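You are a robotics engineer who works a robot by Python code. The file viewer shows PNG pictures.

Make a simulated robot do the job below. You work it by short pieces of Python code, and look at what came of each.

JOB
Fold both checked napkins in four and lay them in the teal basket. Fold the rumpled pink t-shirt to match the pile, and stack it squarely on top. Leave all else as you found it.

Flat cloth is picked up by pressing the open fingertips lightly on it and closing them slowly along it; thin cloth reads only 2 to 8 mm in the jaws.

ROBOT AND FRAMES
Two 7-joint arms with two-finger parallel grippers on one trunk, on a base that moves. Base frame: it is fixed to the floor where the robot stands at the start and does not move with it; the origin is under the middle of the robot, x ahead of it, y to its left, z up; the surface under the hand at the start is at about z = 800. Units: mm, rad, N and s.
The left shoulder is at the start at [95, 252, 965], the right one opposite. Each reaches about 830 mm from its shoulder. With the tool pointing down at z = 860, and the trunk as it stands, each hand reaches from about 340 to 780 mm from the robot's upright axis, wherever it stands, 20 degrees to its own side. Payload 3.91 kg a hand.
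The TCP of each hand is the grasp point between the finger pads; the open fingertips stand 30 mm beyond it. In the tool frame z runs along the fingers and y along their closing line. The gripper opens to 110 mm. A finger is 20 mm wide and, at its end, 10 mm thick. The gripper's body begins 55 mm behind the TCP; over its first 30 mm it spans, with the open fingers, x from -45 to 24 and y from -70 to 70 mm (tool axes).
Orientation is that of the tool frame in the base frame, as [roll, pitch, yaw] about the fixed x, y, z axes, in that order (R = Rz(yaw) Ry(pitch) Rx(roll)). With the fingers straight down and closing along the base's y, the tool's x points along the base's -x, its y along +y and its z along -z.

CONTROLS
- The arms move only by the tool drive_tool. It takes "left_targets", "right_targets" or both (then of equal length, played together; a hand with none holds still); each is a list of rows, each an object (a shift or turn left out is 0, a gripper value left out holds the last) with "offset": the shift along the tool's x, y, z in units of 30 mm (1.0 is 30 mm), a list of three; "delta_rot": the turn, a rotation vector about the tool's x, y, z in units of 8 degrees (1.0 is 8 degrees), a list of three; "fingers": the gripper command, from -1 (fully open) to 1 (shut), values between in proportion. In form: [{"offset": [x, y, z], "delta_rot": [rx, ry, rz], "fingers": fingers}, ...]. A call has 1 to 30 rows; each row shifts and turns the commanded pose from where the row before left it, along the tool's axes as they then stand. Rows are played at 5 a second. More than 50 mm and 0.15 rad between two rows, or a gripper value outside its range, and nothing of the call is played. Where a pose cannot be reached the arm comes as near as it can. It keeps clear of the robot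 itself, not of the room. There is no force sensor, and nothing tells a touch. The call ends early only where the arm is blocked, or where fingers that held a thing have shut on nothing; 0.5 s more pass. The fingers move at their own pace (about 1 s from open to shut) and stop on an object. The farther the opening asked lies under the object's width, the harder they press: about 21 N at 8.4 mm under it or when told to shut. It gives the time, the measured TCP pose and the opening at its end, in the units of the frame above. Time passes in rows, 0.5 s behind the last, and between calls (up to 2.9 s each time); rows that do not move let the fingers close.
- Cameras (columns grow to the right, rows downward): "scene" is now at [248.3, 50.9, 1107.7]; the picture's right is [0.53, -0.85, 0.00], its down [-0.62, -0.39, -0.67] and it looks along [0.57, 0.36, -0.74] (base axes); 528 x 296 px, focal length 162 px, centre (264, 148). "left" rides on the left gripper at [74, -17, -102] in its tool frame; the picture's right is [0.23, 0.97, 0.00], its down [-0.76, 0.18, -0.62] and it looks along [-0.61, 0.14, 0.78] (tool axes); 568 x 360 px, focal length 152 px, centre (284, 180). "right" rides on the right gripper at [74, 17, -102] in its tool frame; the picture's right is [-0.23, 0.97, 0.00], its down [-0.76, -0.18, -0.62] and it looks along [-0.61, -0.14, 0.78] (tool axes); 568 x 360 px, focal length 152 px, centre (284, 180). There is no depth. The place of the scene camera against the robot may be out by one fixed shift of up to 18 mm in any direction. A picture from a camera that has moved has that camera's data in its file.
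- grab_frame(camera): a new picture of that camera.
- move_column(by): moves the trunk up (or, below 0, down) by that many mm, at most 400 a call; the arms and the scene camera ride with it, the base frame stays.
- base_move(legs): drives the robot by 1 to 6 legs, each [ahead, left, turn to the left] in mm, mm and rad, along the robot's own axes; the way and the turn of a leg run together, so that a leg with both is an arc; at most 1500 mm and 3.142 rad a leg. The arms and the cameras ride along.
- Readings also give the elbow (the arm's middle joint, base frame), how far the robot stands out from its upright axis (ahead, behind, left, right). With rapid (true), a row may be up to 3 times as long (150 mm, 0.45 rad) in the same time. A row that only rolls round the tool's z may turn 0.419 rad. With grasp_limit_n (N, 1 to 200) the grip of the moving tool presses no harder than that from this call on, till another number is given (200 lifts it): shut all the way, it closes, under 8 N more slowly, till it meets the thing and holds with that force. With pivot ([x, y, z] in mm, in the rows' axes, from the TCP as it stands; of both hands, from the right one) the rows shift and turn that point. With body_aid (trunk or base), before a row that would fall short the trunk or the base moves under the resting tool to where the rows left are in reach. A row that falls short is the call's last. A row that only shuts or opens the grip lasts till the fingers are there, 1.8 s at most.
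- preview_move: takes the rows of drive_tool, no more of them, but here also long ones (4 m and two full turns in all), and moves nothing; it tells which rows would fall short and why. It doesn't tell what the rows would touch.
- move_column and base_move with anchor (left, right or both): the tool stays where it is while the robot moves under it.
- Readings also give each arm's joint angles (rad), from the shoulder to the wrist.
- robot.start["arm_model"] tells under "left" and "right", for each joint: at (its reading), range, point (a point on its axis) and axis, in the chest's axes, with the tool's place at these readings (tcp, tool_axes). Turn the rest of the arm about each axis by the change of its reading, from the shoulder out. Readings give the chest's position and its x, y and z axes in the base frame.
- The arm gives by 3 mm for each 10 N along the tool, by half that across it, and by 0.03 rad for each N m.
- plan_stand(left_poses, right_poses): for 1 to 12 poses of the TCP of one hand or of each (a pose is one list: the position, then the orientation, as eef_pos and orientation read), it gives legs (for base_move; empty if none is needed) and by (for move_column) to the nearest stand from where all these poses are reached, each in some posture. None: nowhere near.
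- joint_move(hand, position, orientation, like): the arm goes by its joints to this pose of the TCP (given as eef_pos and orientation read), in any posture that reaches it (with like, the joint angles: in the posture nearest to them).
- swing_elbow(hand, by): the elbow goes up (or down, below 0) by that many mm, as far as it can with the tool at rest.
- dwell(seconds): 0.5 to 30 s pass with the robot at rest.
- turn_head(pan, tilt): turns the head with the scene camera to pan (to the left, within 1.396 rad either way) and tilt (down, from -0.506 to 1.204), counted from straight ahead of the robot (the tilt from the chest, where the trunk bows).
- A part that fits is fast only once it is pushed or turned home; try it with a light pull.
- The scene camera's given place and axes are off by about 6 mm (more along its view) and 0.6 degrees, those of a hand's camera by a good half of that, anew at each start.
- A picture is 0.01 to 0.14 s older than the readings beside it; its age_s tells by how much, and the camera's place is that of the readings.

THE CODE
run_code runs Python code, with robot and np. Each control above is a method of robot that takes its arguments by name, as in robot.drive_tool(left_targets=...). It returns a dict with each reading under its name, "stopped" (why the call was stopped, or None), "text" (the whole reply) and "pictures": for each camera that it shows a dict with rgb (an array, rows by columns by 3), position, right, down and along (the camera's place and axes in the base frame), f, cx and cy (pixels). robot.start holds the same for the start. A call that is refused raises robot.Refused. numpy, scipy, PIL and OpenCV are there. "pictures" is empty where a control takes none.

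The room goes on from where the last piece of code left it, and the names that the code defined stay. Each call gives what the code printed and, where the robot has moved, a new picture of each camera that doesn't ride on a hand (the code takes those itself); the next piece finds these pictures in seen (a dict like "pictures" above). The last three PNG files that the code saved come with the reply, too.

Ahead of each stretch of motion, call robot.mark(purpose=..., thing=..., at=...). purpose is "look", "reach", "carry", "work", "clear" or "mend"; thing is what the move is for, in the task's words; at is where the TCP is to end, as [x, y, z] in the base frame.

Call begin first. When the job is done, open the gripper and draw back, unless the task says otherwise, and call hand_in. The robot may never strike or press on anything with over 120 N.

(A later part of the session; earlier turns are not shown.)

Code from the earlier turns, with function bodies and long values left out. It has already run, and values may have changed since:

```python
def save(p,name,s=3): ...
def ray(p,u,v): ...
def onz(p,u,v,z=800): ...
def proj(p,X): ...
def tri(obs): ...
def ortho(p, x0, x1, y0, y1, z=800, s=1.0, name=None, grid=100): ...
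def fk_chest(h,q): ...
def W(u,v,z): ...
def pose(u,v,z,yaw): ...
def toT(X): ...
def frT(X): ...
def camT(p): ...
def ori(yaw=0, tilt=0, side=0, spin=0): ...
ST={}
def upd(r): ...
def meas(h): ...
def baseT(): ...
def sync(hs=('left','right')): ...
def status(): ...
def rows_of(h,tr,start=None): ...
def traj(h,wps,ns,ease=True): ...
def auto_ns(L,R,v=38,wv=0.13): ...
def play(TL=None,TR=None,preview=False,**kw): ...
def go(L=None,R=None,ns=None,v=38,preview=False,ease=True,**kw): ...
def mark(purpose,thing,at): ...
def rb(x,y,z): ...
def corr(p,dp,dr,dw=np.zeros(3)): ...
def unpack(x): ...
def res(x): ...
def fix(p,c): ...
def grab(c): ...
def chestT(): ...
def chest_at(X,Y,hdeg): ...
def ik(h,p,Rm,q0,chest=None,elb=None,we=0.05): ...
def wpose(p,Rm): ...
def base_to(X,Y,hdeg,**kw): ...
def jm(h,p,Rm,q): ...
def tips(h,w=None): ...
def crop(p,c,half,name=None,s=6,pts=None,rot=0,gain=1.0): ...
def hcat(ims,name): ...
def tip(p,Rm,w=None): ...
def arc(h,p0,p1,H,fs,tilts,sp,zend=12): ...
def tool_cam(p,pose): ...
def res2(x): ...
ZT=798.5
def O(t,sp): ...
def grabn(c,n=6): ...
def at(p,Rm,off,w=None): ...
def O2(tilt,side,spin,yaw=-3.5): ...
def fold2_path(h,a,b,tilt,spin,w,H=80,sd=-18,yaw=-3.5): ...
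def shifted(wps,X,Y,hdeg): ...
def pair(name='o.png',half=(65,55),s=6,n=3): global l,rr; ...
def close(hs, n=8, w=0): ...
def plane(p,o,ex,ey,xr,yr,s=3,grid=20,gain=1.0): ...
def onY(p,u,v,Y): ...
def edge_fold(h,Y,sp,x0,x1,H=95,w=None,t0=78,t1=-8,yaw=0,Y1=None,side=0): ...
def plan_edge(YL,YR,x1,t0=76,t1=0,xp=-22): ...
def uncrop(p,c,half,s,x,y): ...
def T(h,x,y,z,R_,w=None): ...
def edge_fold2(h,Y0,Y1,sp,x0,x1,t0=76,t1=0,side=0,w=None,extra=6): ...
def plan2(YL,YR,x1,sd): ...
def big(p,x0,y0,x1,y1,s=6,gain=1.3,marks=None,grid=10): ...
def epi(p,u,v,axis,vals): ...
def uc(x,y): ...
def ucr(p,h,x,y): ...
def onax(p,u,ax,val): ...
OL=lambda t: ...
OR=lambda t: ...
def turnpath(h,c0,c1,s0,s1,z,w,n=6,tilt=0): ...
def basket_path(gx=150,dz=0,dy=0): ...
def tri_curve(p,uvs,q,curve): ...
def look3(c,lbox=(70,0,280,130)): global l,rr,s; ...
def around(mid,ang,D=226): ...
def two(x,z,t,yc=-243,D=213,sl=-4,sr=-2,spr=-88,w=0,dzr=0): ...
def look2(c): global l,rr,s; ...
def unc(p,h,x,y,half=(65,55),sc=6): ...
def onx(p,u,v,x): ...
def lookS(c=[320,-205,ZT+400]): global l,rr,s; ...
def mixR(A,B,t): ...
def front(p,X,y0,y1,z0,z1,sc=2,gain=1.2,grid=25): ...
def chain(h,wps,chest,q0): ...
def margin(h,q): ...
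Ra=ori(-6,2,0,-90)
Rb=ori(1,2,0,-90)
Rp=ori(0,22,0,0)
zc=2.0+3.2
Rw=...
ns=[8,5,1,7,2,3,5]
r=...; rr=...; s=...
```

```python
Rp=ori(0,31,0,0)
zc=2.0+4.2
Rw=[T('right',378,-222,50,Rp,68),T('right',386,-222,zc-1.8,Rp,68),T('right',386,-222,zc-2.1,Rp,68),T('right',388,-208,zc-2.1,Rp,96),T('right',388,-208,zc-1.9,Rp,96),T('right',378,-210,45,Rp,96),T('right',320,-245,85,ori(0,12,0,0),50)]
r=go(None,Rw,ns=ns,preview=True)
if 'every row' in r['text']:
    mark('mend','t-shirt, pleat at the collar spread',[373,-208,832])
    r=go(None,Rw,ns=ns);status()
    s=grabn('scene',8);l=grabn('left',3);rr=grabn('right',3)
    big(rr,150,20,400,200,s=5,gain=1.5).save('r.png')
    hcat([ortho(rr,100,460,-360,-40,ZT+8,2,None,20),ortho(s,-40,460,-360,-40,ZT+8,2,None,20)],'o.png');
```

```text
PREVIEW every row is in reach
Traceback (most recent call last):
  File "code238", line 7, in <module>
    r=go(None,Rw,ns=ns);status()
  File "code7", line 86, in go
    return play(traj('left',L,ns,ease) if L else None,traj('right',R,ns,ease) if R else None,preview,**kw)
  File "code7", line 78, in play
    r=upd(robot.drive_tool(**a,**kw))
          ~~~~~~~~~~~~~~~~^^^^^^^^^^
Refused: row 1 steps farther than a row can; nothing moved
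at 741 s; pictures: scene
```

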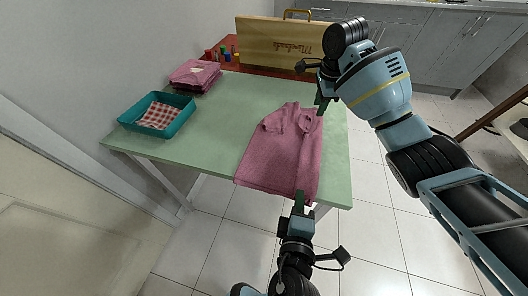

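```python
ns=[11,5,1,7,2,3,5]
r=go(None,Rw,ns=ns);status()
s=grabn('scene',8);l=grabn('left',3);rr=grabn('right',3)
big(rr,150,20,400,200,s=5,gain=1.5).save('r.png')
hcat([ortho(rr,100,460,-360,-40,ZT+8,2,None,20),ortho(s,-40,460,-360,-40,ZT+8,2,None,20)],'o.png');
```

```text
left tcp [ -22.  -275.8  820. ] cmd-meas [-0.1 -0.2 -0.3] dang 0.004 w 3.2 elb [-405.  -71.  763.] q [ 0.42 -0.08 -1.13  2.   -1.12 -1.06  2.44]
right tcp [ 312.8 -245.   915.7] cmd-meas [ 1.  -0.  -0.5] dang 0.006 w 50.5 elb [  58. -453. 1023.] q [ 1.84  0.18 -0.91  0.96  0.83 -1.74  0.81]
base [-398. -276.] 14.9 out [730.0, 300.0, 310.0, 370.0] chest [-347. -263. 1102.] t 748.8
at 749 s; pictures: scene, r.png, o.png
```

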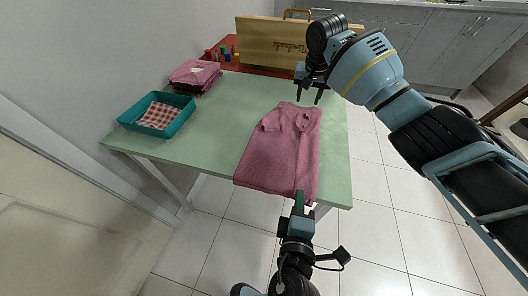

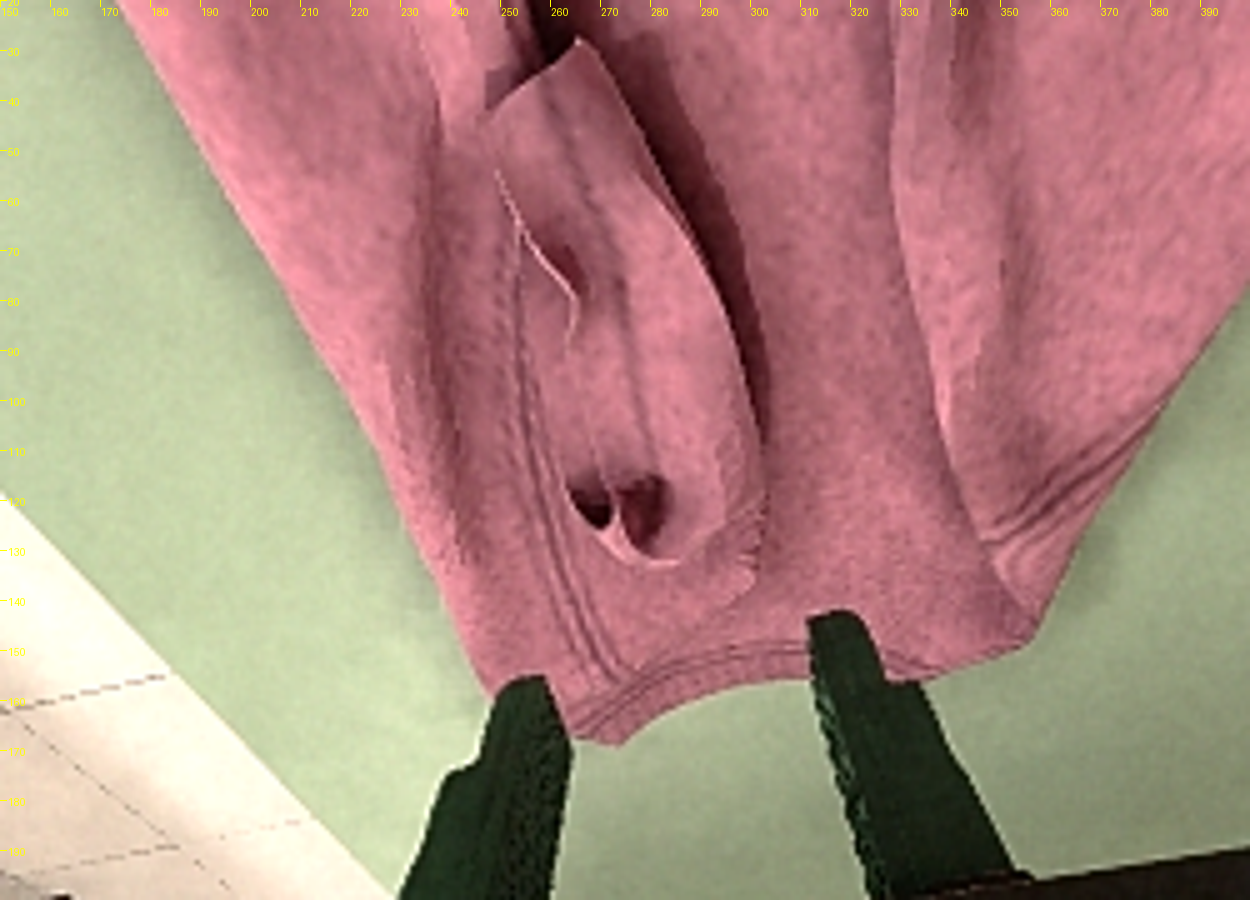

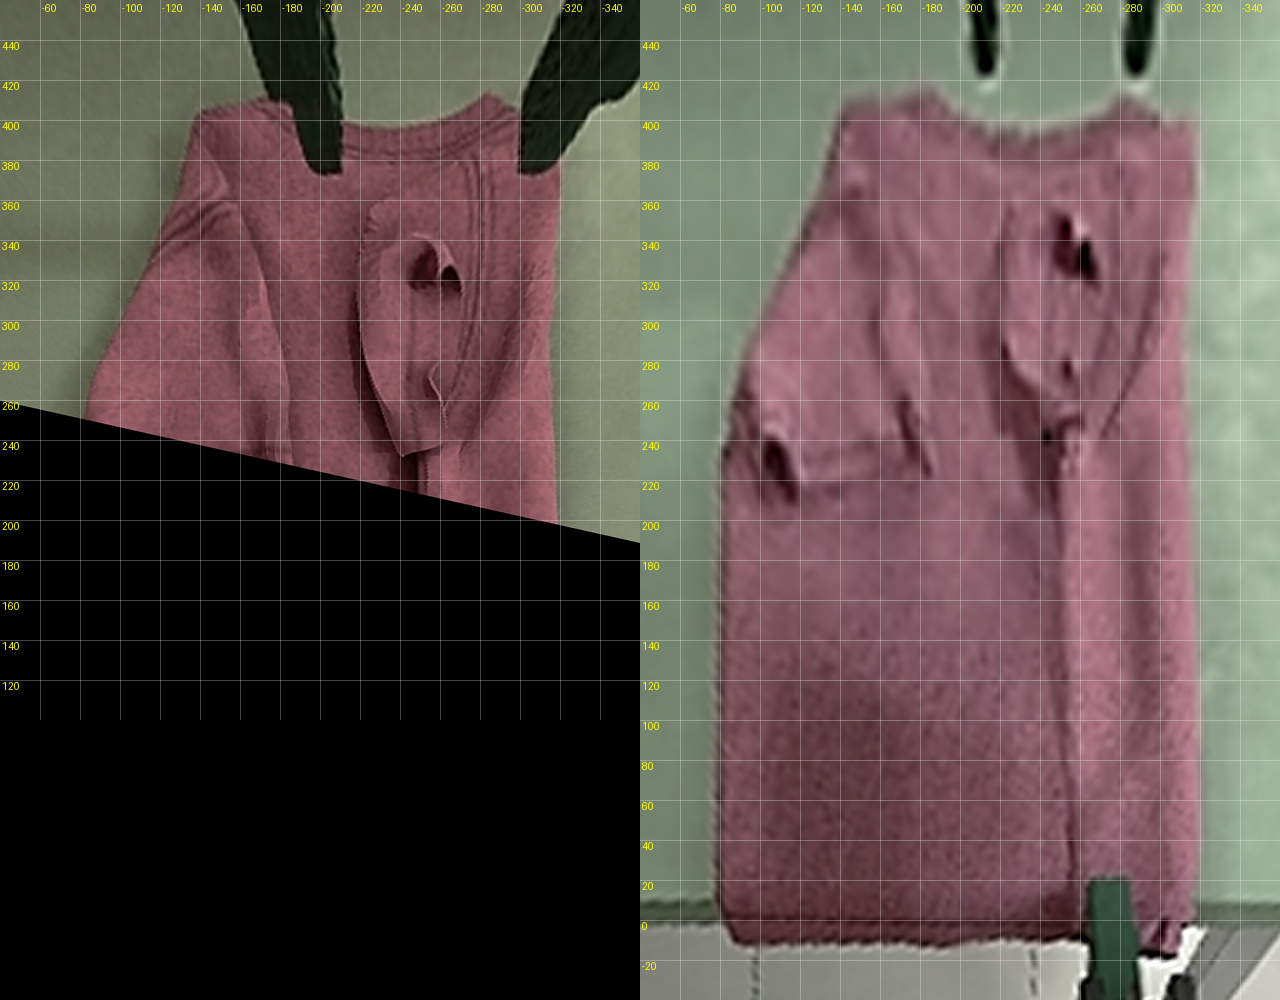

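```python
mk=[]
for (u,v),t in (((267,122),'a'),((278,124),'b'),((265,28),'c'),((247,43),'d'),((262,76),'e'),((281,133),'f')):
    mk+=[(X,f'{t}{int(z-ZT)}') for X,z in epi(rr,u,v,2,[ZT+10,ZT+20,ZT+30])]
hcat([big(s,288,105,318,140,s=24,gain=1.3,grid=5,marks=mk),big(l,225,45,285,135,s=9,gain=1.5)],'s.png');
for u,v in((250,85),(255,85),(258,70),(256,100)):
    print((u,v),[ (onx(l,u,v,x)-[0,0,ZT]).round() for x in (240,330)])
```

```text
(250, 85) [array([ 240., -286.,   35.]), array([ 330., -268.,   28.])]
(255, 85) [array([ 240., -288.,   26.]), array([ 330., -271.,   16.])]
(258, 70) [array([ 240., -313.,   23.]), array([ 330., -302.,   13.])]
(256, 100) [array([ 240., -261.,   21.]), array([ 330., -237.,   10.])]
at 749 s; pictures: s.png
```

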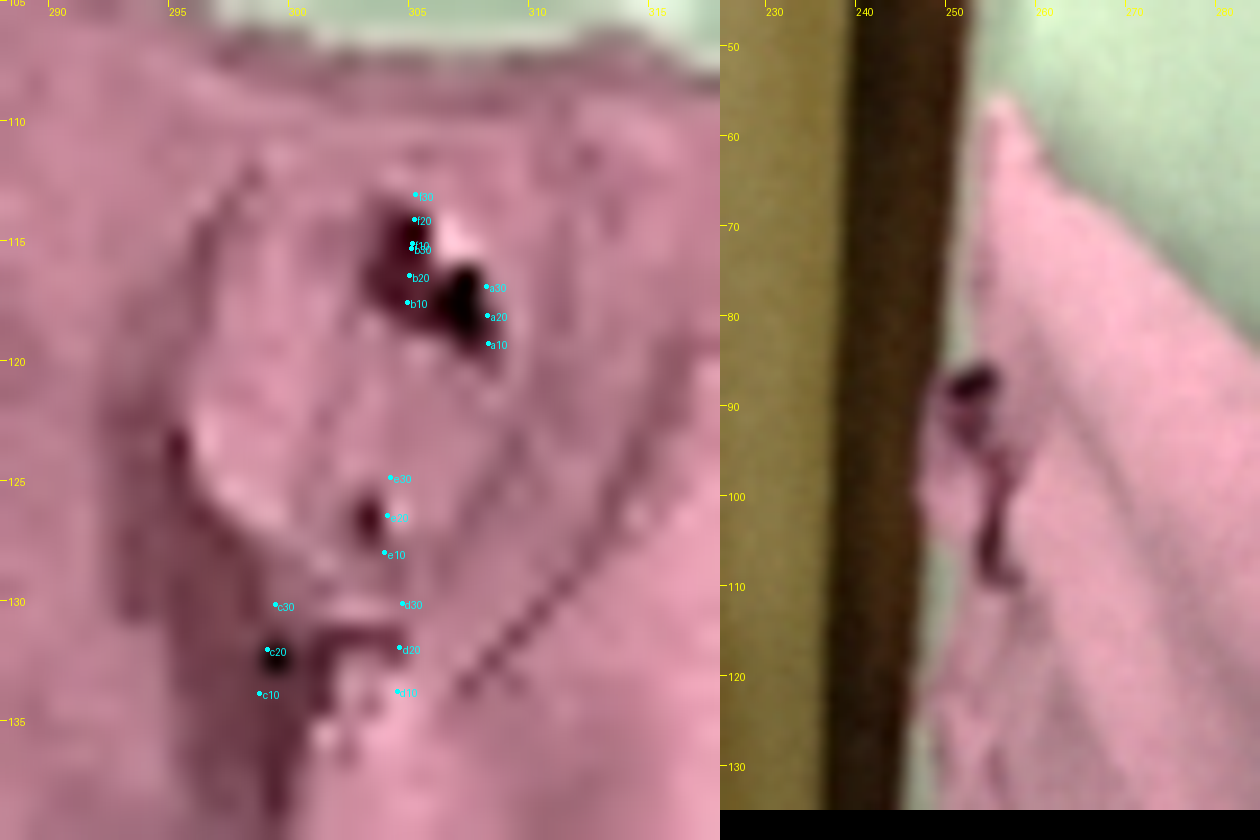

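```python
Rp=ori(0,8,0,0)
Rw=[T('right',310,-254,45,Rp,38),T('right',310,-254,11.5,Rp,38)]
r=go(None,Rw,ns=[4,5],preview=True)
if 'every row' in r['text']:
    mark('reach','t-shirt sleeve cuff',[306,-254,842])
    r=go(None,Rw,ns=[4,5])
    r=go(None,[T('right',310,-250,11.3,Rp,0),T('right',310,-250,11.6,Rp,0)],ns=[8,3],ease=False)
    print(ST['right_grip_width'])
    mark('work','t-shirt sleeve, laid across the back',[306,-207,846])
    r=go(None,[T('right',310,-243,36,Rp,0)],ns=[4]);print(ST['right_grip_width'])
    s=grabn('scene',6);l=grabn('left',3);rr=grabn('right',3)
    big(rr,170,30,400,210,s=5,gain=1.5).save('r.png');hcat([big(s,270,95,330,150,s=14,gain=1.3,grid=5),big(l,225,45,285,135,s=9,gain=1.5)],'s.png');
```

```text
PREVIEW every row is in reach
2.6
2.6
at 756 s; pictures: scene, r.png, s.png
```

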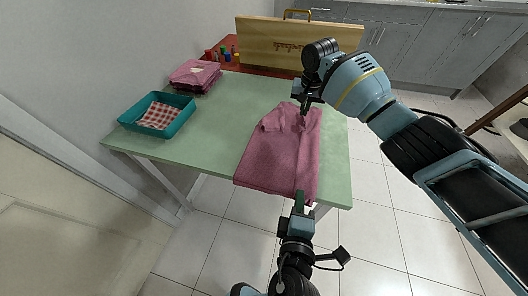

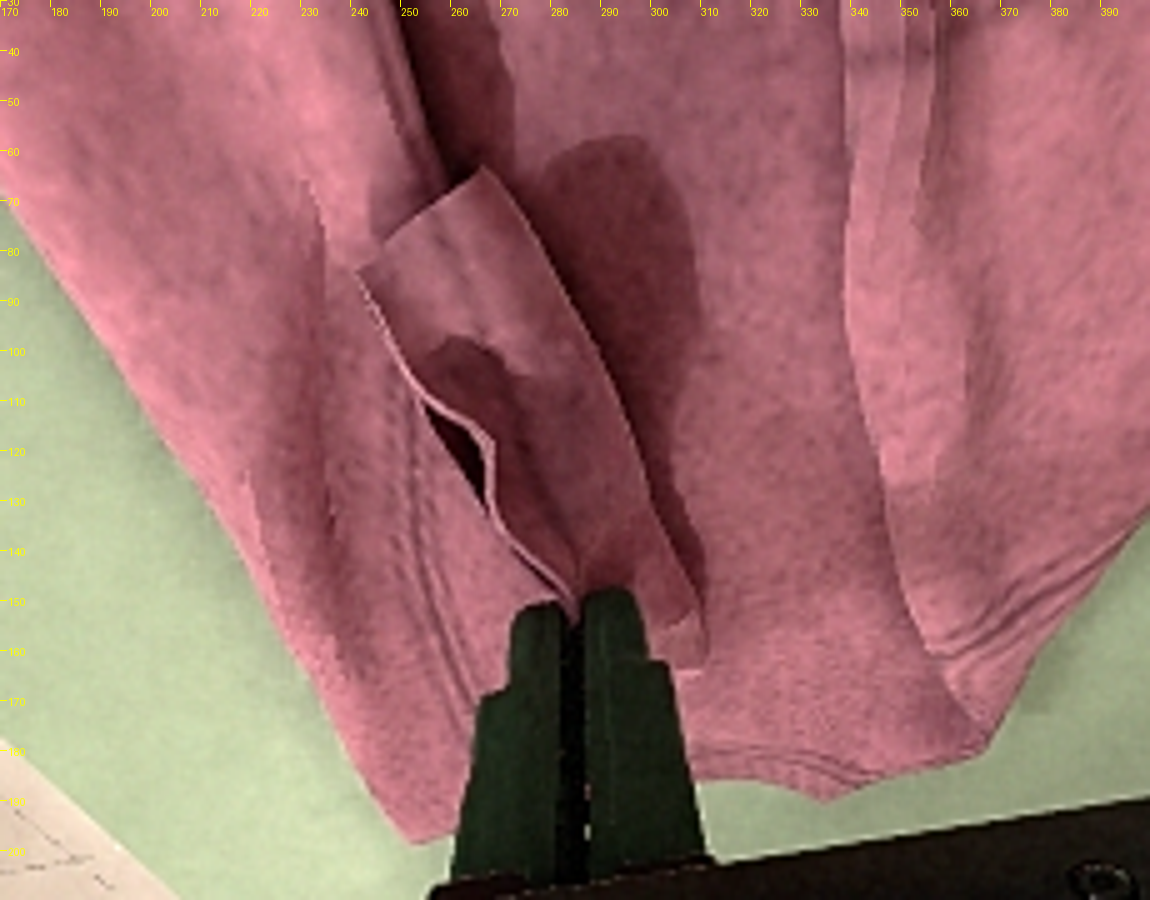

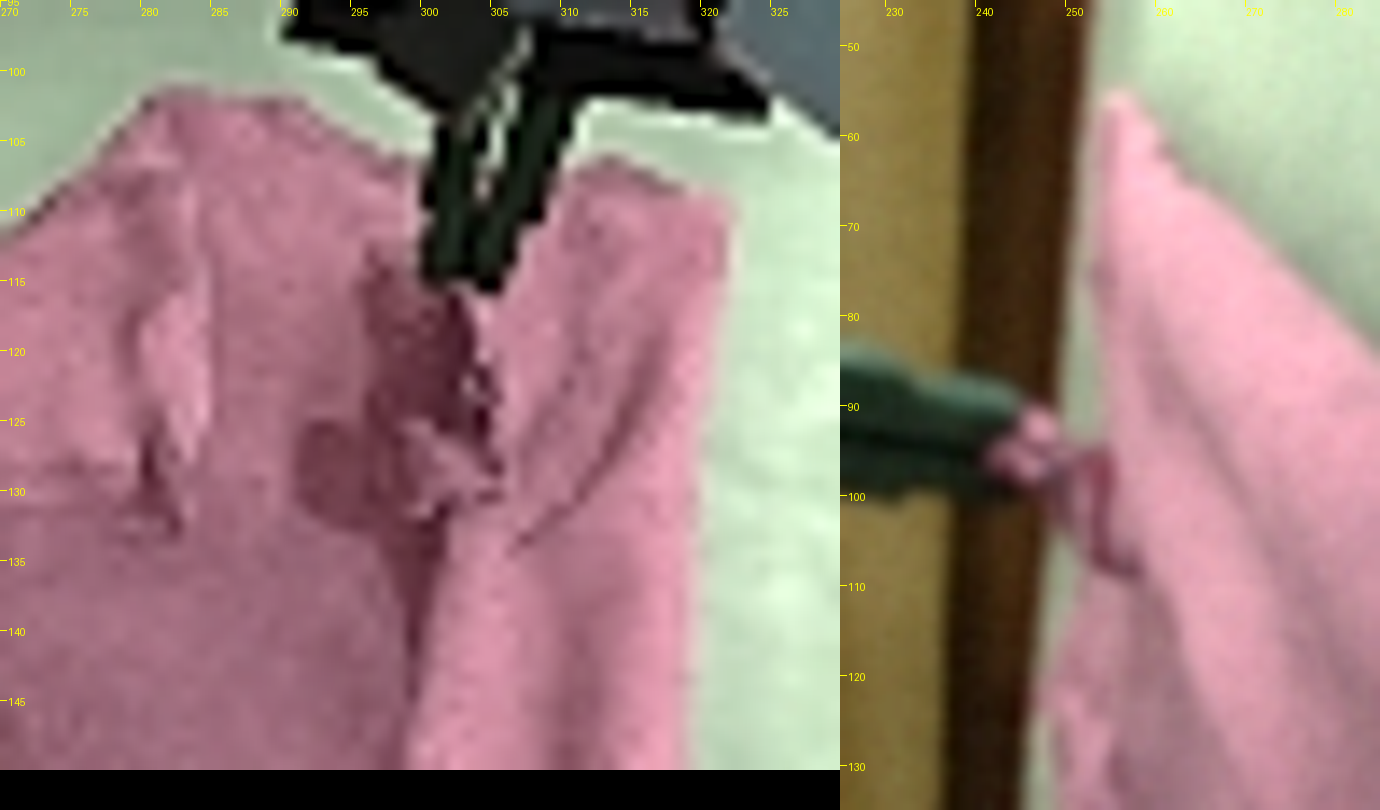

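```python
Rq=ori(0,18,-6,0)
Rw=[T('right',308,-220,38,ori(0,13,-3,0),0),T('right',305,-196,13,Rq,0),T('right',305,-196,12.6,Rq,15),T('right',303,-178,13,ori(0,20,-4,0),15),T('right',295,-178,50,ori(0,20,0,0),20),T('right',255,-190,85,ori(0,12,0,-20),36)]
ns=[3,4,3,4,3,4]
r=go(None,Rw,ns=ns,preview=True)
if 'every row' in r['text']:
    r=go(None,Rw[:2],ns=ns[:2]);mark('clear','t-shirt sleeve',[250,-190,915]);r=go(None,Rw[2:],ns=ns[2:]);status()
    s=grabn('scene',8);l=grabn('left',3);rr=grabn('right',3)
    big(rr,150,20,420,210,s=5,gain=1.5).save('r.png')
    hcat([ortho(rr,100,460,-360,-40,ZT+8,2,None,20),ortho(s,-40,460,-360,-40,ZT+8,2,None,20)],'o.png');
```

```text
PREVIEW every row is in reach
left tcp [ -22.  -275.8  820.1] cmd-meas [-0.1 -0.2 -0.4] dang 0.004 w 3.2 elb [-405.  -71.  763.] q [ 0.41 -0.08 -1.13  2.   -1.12 -1.06  2.44]
right tcp [ 248.2 -190.4  915. ] cmd-meas [0.5 0.4 0.2] dang 0.002 w 35.9 elb [  47. -432.  997.] q [ 1.75  0.11 -0.88  1.17  0.76 -1.86  1.35]
base [-398. -276.] 14.9 out [690.0, 300.0, 310.0, 340.0] chest [-347. -263. 1102.] t 770.9
at 771 s; pictures: scene, r.png, o.png
```

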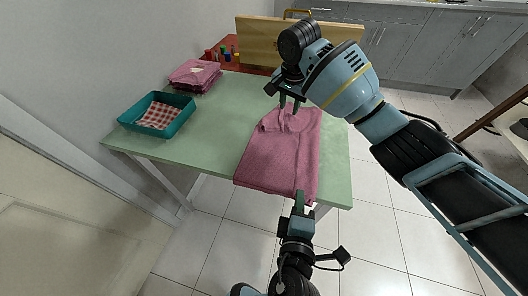

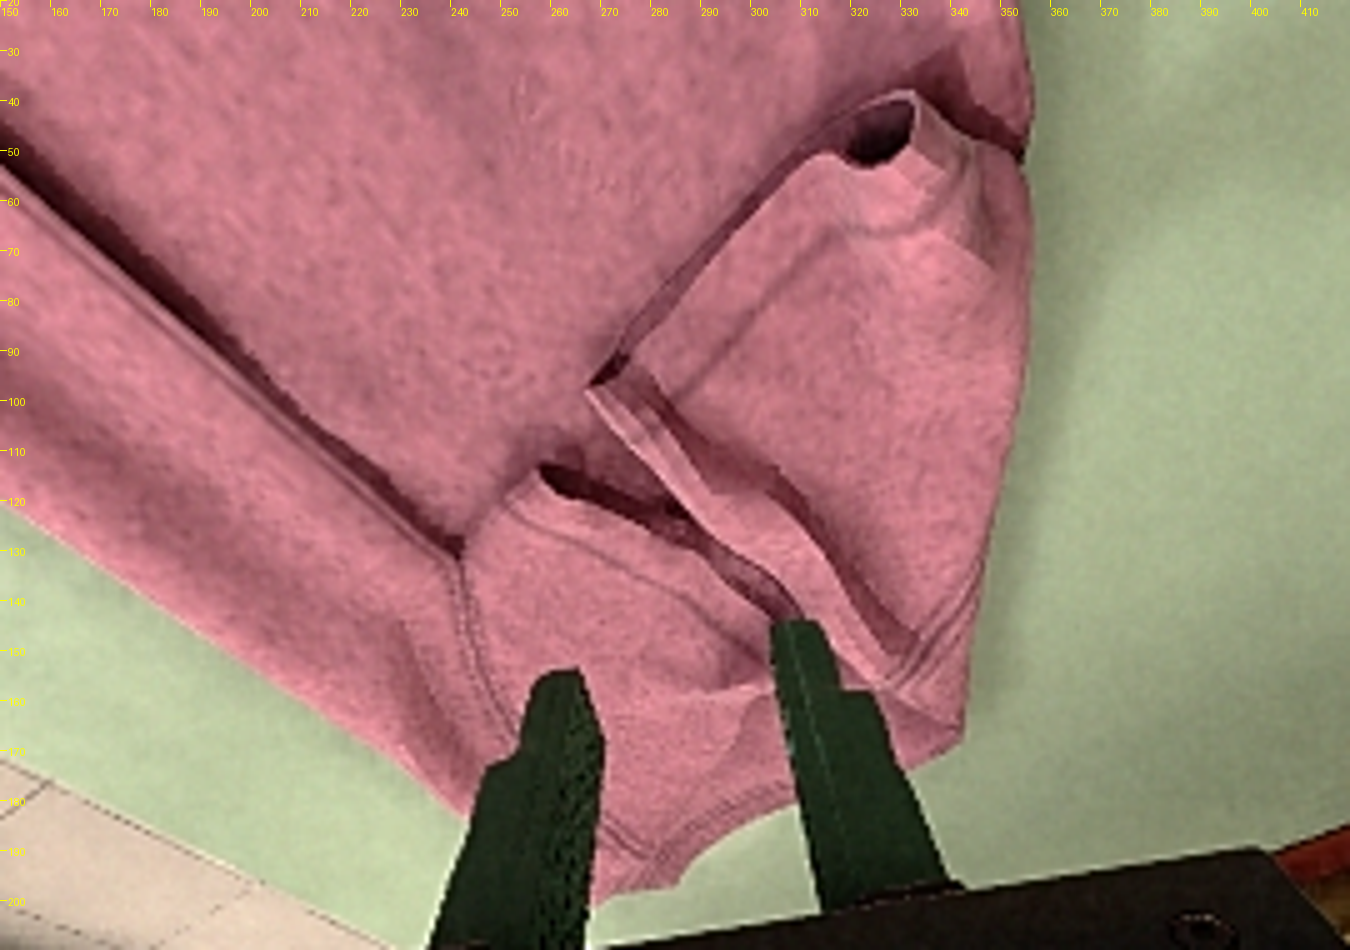

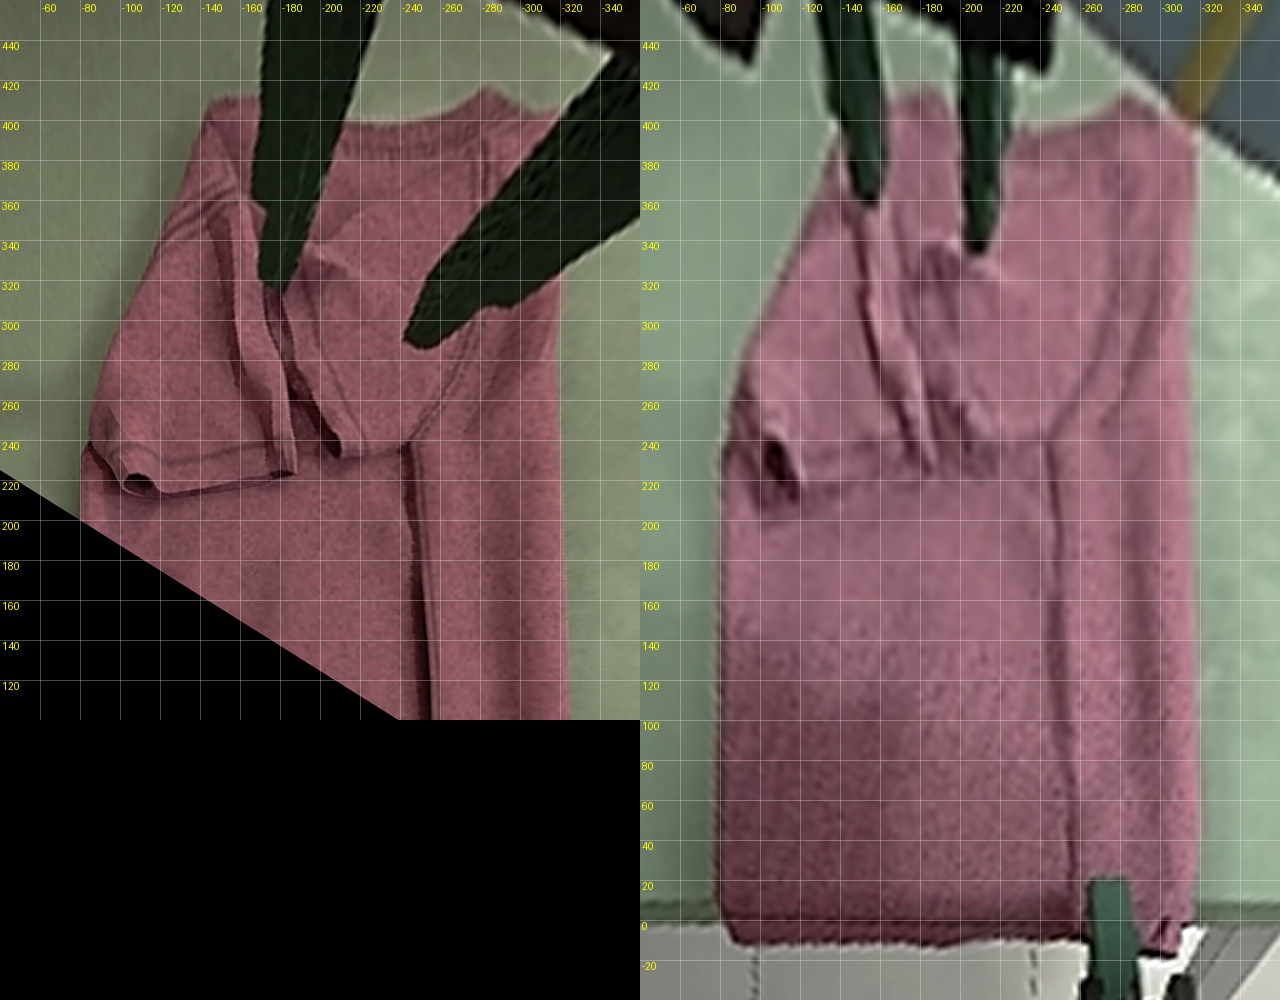

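```python
Rl=ori(2,76,0,90)
Lw=[T('left',7,-275,14.5,Rl,15),T('left',-32,-276,15,Rl,17),T('left',-45,-200,8,Rl,45),T('left',-26,-101,-1.5,ori(0,75,0,90),56)]
Rp=ori(0,8,0,12)
Rw=[(None,),(None,),T('right',245,-180,60,ori(0,8,0,0),34),T('right',241,-175,32,Rp,32)]
ns=[4,5,5,6]
r=go(Lw,Rw,ns=ns,preview=True)
if 'every row' in r['text']:
    mark('clear','t-shirt hem corner',[-60,-277,820]);r=go(Lw[:2],None,ns=ns[:2])
    mark('reach','t-shirt, other hem corner and sleeve',[-20,-100,807]);r=go(Lw[2:],Rw[2:],ns=ns[2:]);status()
    s=grabn('scene',8);l=grabn('left',3);rr=grabn('right',3)
    big(rr,150,20,420,210,s=5,gain=1.5,marks=[(p-[0,0,27],'') for p in tips('right')]).save('r.png');save(l,'l.png',2)
    hcat([ortho(rr,100,460,-360,-40,ZT+8,2,None,20),ortho(s,-40,460,-360,-40,ZT+5,2,None,20)],'o.png');
```

```text
PREVIEW every row is in reach
left tcp [ -54.9 -101.1  804.5] cmd-meas [-0.1  0.1 -0.8] dang 0.004 w 55.6 elb [-450.  114.  789.] q [ 0.4   0.5  -0.94  2.37 -0.82 -0.98  2.56]
right tcp [ 236.6 -174.9  863. ] cmd-meas [ 0.2 -0.1 -0.4] dang 0.006 w 32.9 elb [  42. -425.  986.] q [ 1.72  0.09 -0.98  1.09  0.84 -1.77  0.82]
base [-398. -276.] 14.9 out [680.0, 300.0, 470.0, 340.0] chest [-347. -263. 1103.] t 776.0
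at 776 s; pictures: scene, r.png, l.png, o.png
```

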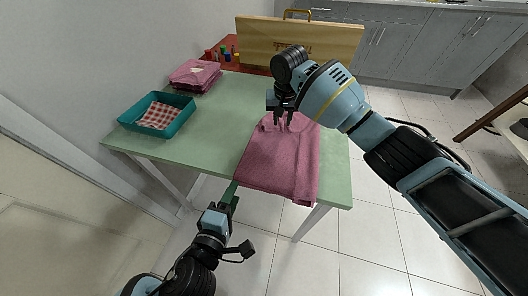

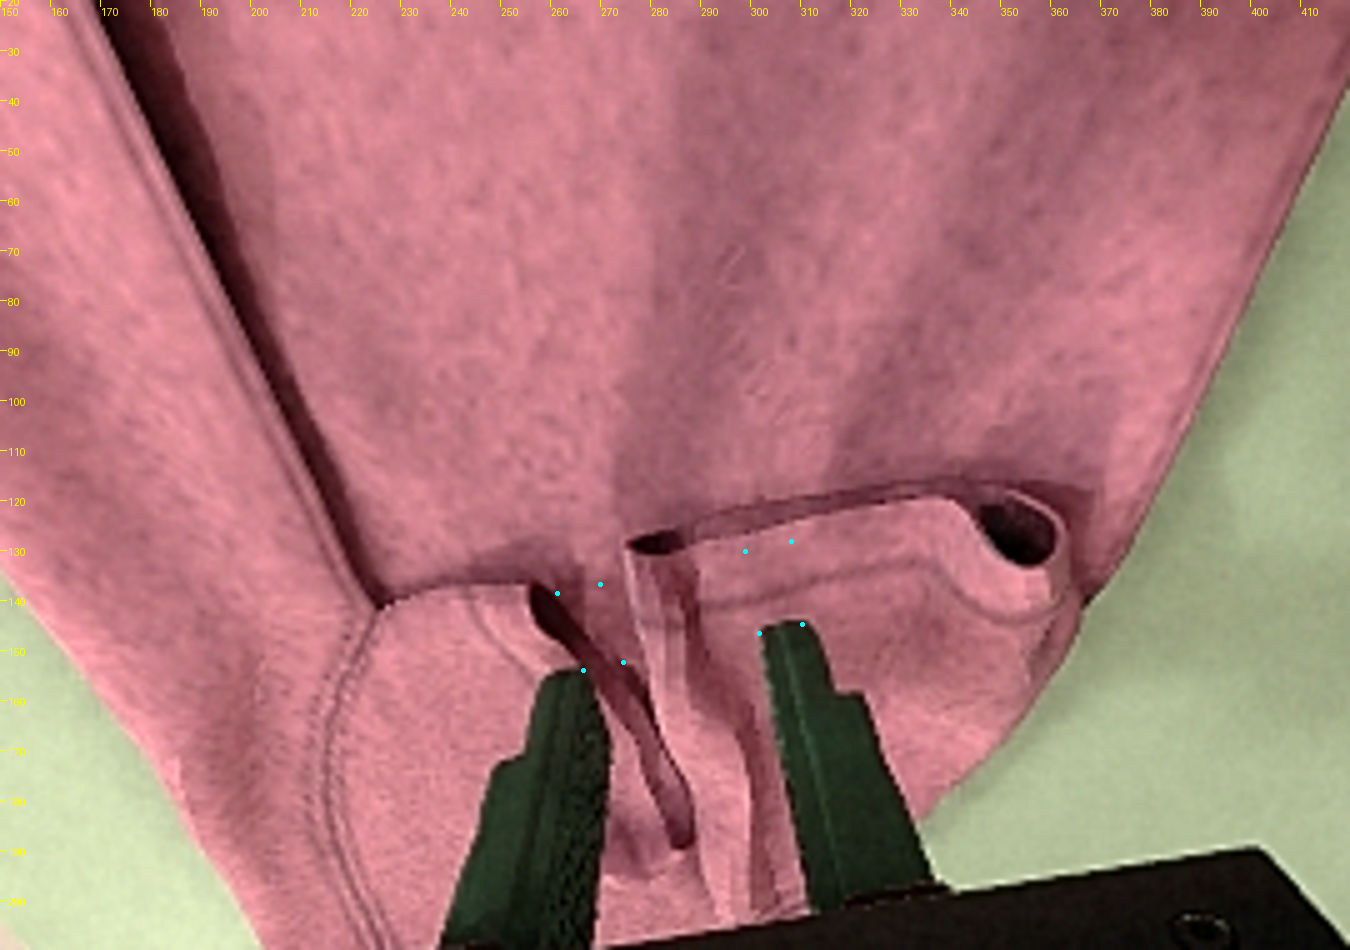

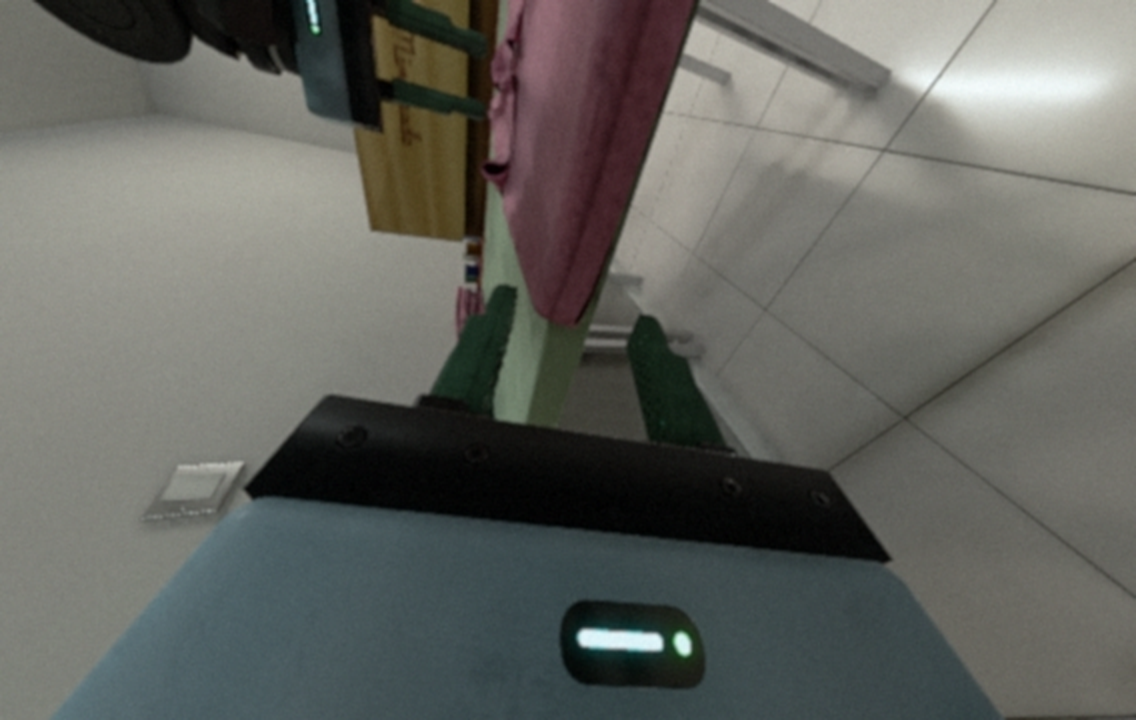

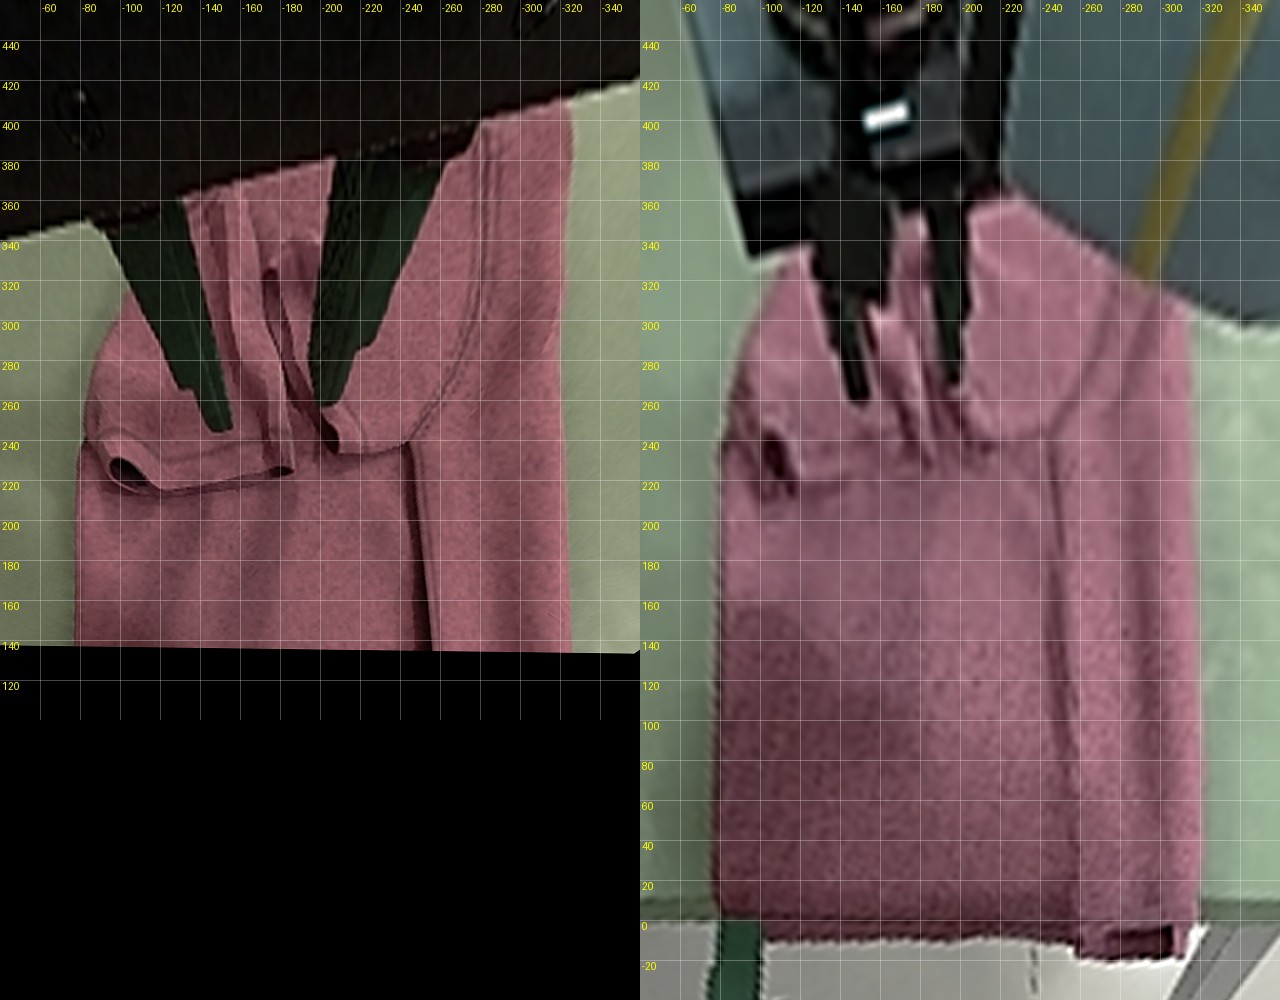

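```python
Rl=ori(0,75,0,90);Rp=ori(0,6,0,8)
r=go([T('left',11,-100,-1.5,Rl,56)],[T('right',238,-172,6,Rp,30)],ns=[5])
r=go([T('left',8,-100,2,Rl,0),T('left',7.5,-100,2.3,Rl,0)],[T('right',238,-175,5.8,Rp,0),T('right',238,-175,6.2,Rp,0)],ns=[9,3],ease=False)
print(ST['left_grip_width'],ST['right_grip_width'])
mark('work','t-shirt, second side fold',[300,-268,848])
r=go([T('left',7,-103,15,ori(0,76,0,72),0)],[T('right',242,-178,24,Rp,0)],ns=[4]);status()
s=grabn('scene',4);l=grabn('left',2);rr=grabn('right',2)
big(rr,150,20,420,210,s=5,gain=1.5).save('r.png');save(l,'l.png',2)
```

```text
3.4 3.1
left tcp [ -21.8 -102.6  820. ] cmd-meas [-0.4 -0.4 -0.3] dang 0.006 w 3.4 elb [-397.  128.  791.] q [ 0.59  0.5  -1.01  2.33 -0.73 -1.07  2.28]
right tcp [ 238.6 -177.5  855.1] cmd-meas [ 0.2 -0.5 -0.4] dang 0.007 w 3.1 elb [  40. -423.  984.] q [ 1.72  0.08 -0.96  1.05  0.84 -1.77  0.86]
base [-398. -276.] 14.9 out [680.0, 300.0, 470.0, 330.0] chest [-347. -262. 1103.] t 787.6
at 788 s; pictures: scene, r.png, l.png
```

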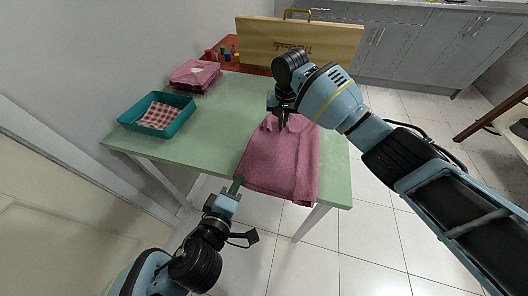

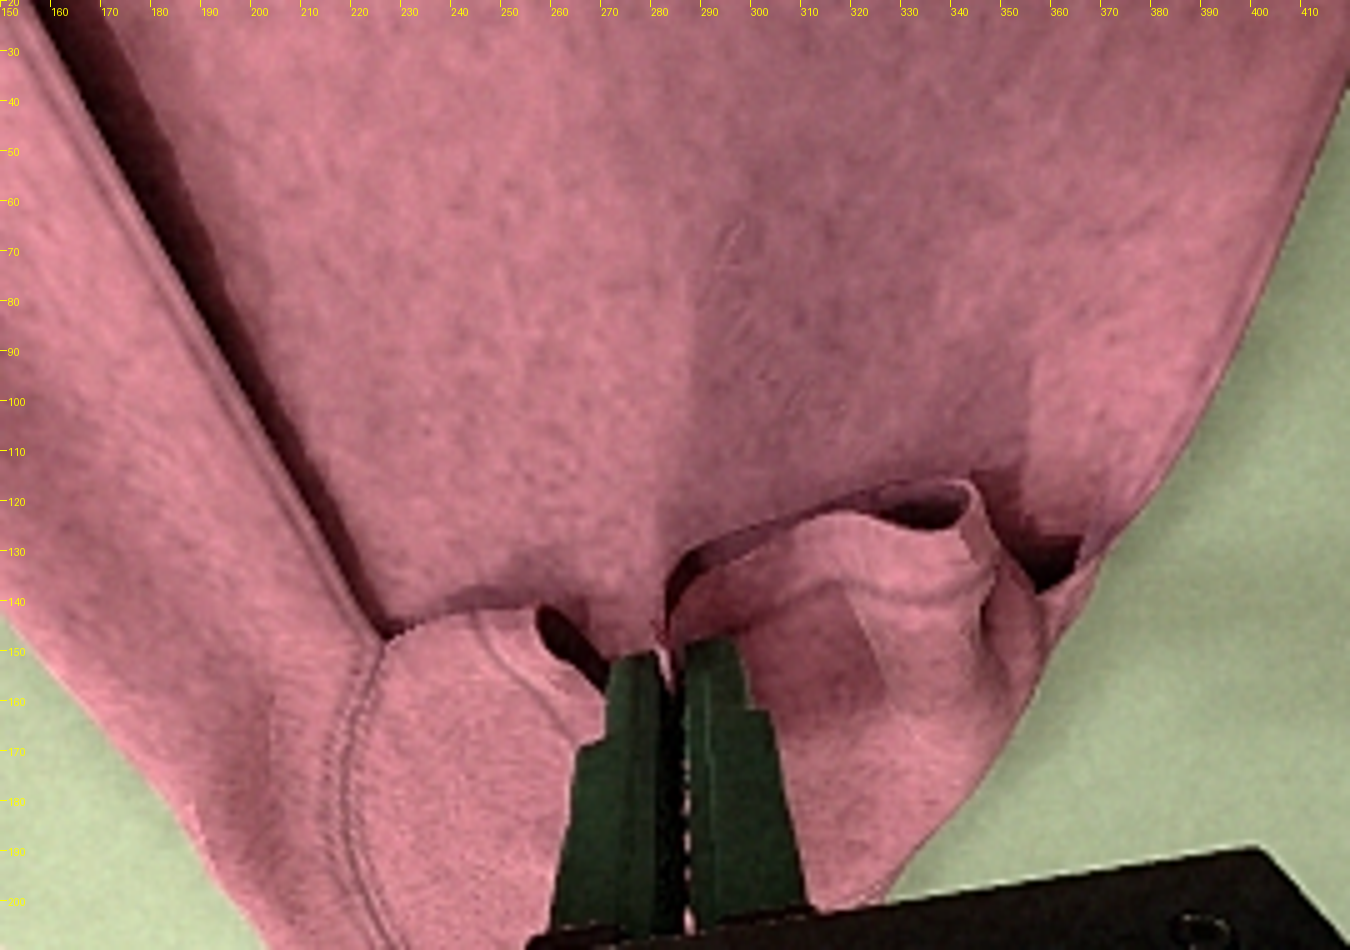

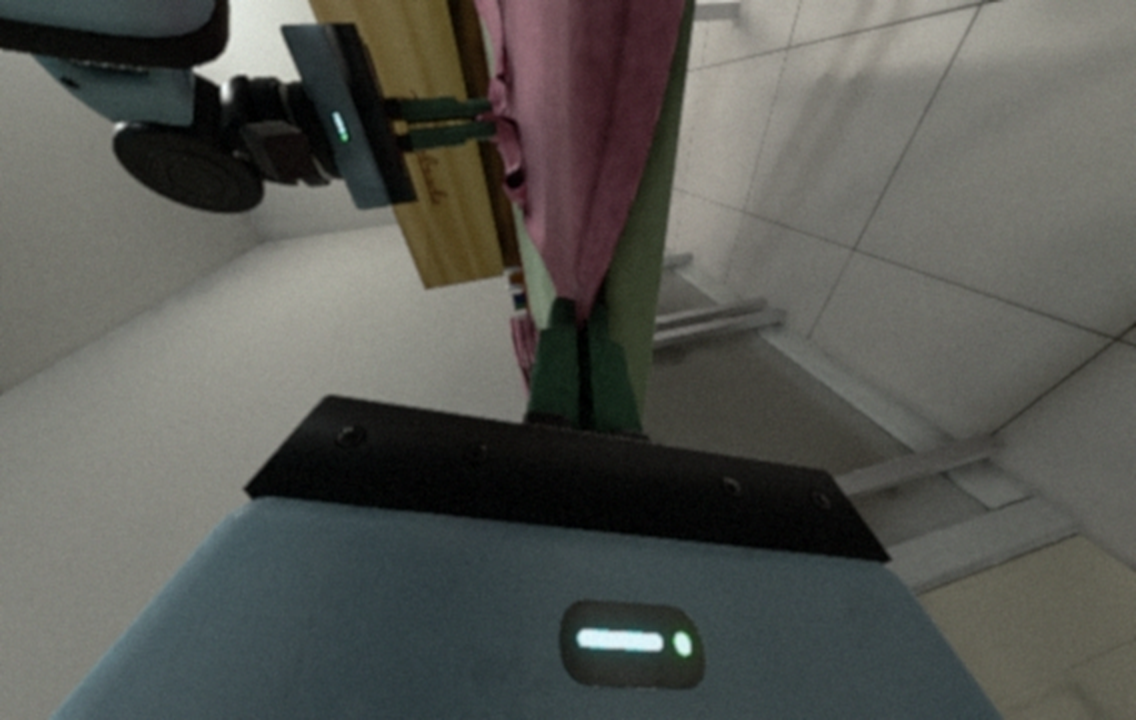

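```python
Lw=[T('left',7,y,z,ori(0,76,0,90-a),0) for y,z,a in((-115,28,55),(-136,38,95),(-158,29,140),(-172,15,180))]
Rw=[T('right',x,y,z,ori(0,8,0,sp),0) for x,y,z,sp in((254,-186,58,15),(278,-212,78,28),(294,-243,58,42),(304,-264,22,52))]
ns=[6,6,7,6]
r=go(Lw,Rw,ns=ns,preview=True)
if 'every row' in r['text']:
    r=go(Lw,Rw,ns=ns);status()
    s=grabn('scene',8);l=grabn('left',3);rr=grabn('right',3)
    save(rr,'r.png',2);save(l,'l.png',2)
    hcat([ortho(rr,100,460,-360,-40,ZT+8,2,None,20),ortho(s,-40,460,-360,-40,ZT+5,2,None,20)],'o.png');
```

```text
PREVIEW every row is in reach
left tcp [ -21.8 -171.6  819.9] cmd-meas [-0.3 -0.4 -0.2] dang 0.003 w 3.2 elb [-210.  137.  860.] q [ 1.3   0.39 -1.76  2.24 -0.64 -1.64 -0.08]
right tcp [ 300.  -263.7  852.6] cmd-meas [-0.2 -0.3  0. ] dang 0.008 w 3.1 elb [  55. -478. 1000.] q [ 1.76  0.26 -1.02  1.    0.94 -1.66 -0.07]
base [-398. -276.] 14.9 out [720.0, 300.0, 420.0, 390.0] chest [-347. -263. 1103.] t 793.4
at 794 s; pictures: scene, r.png, l.png, o.png
```

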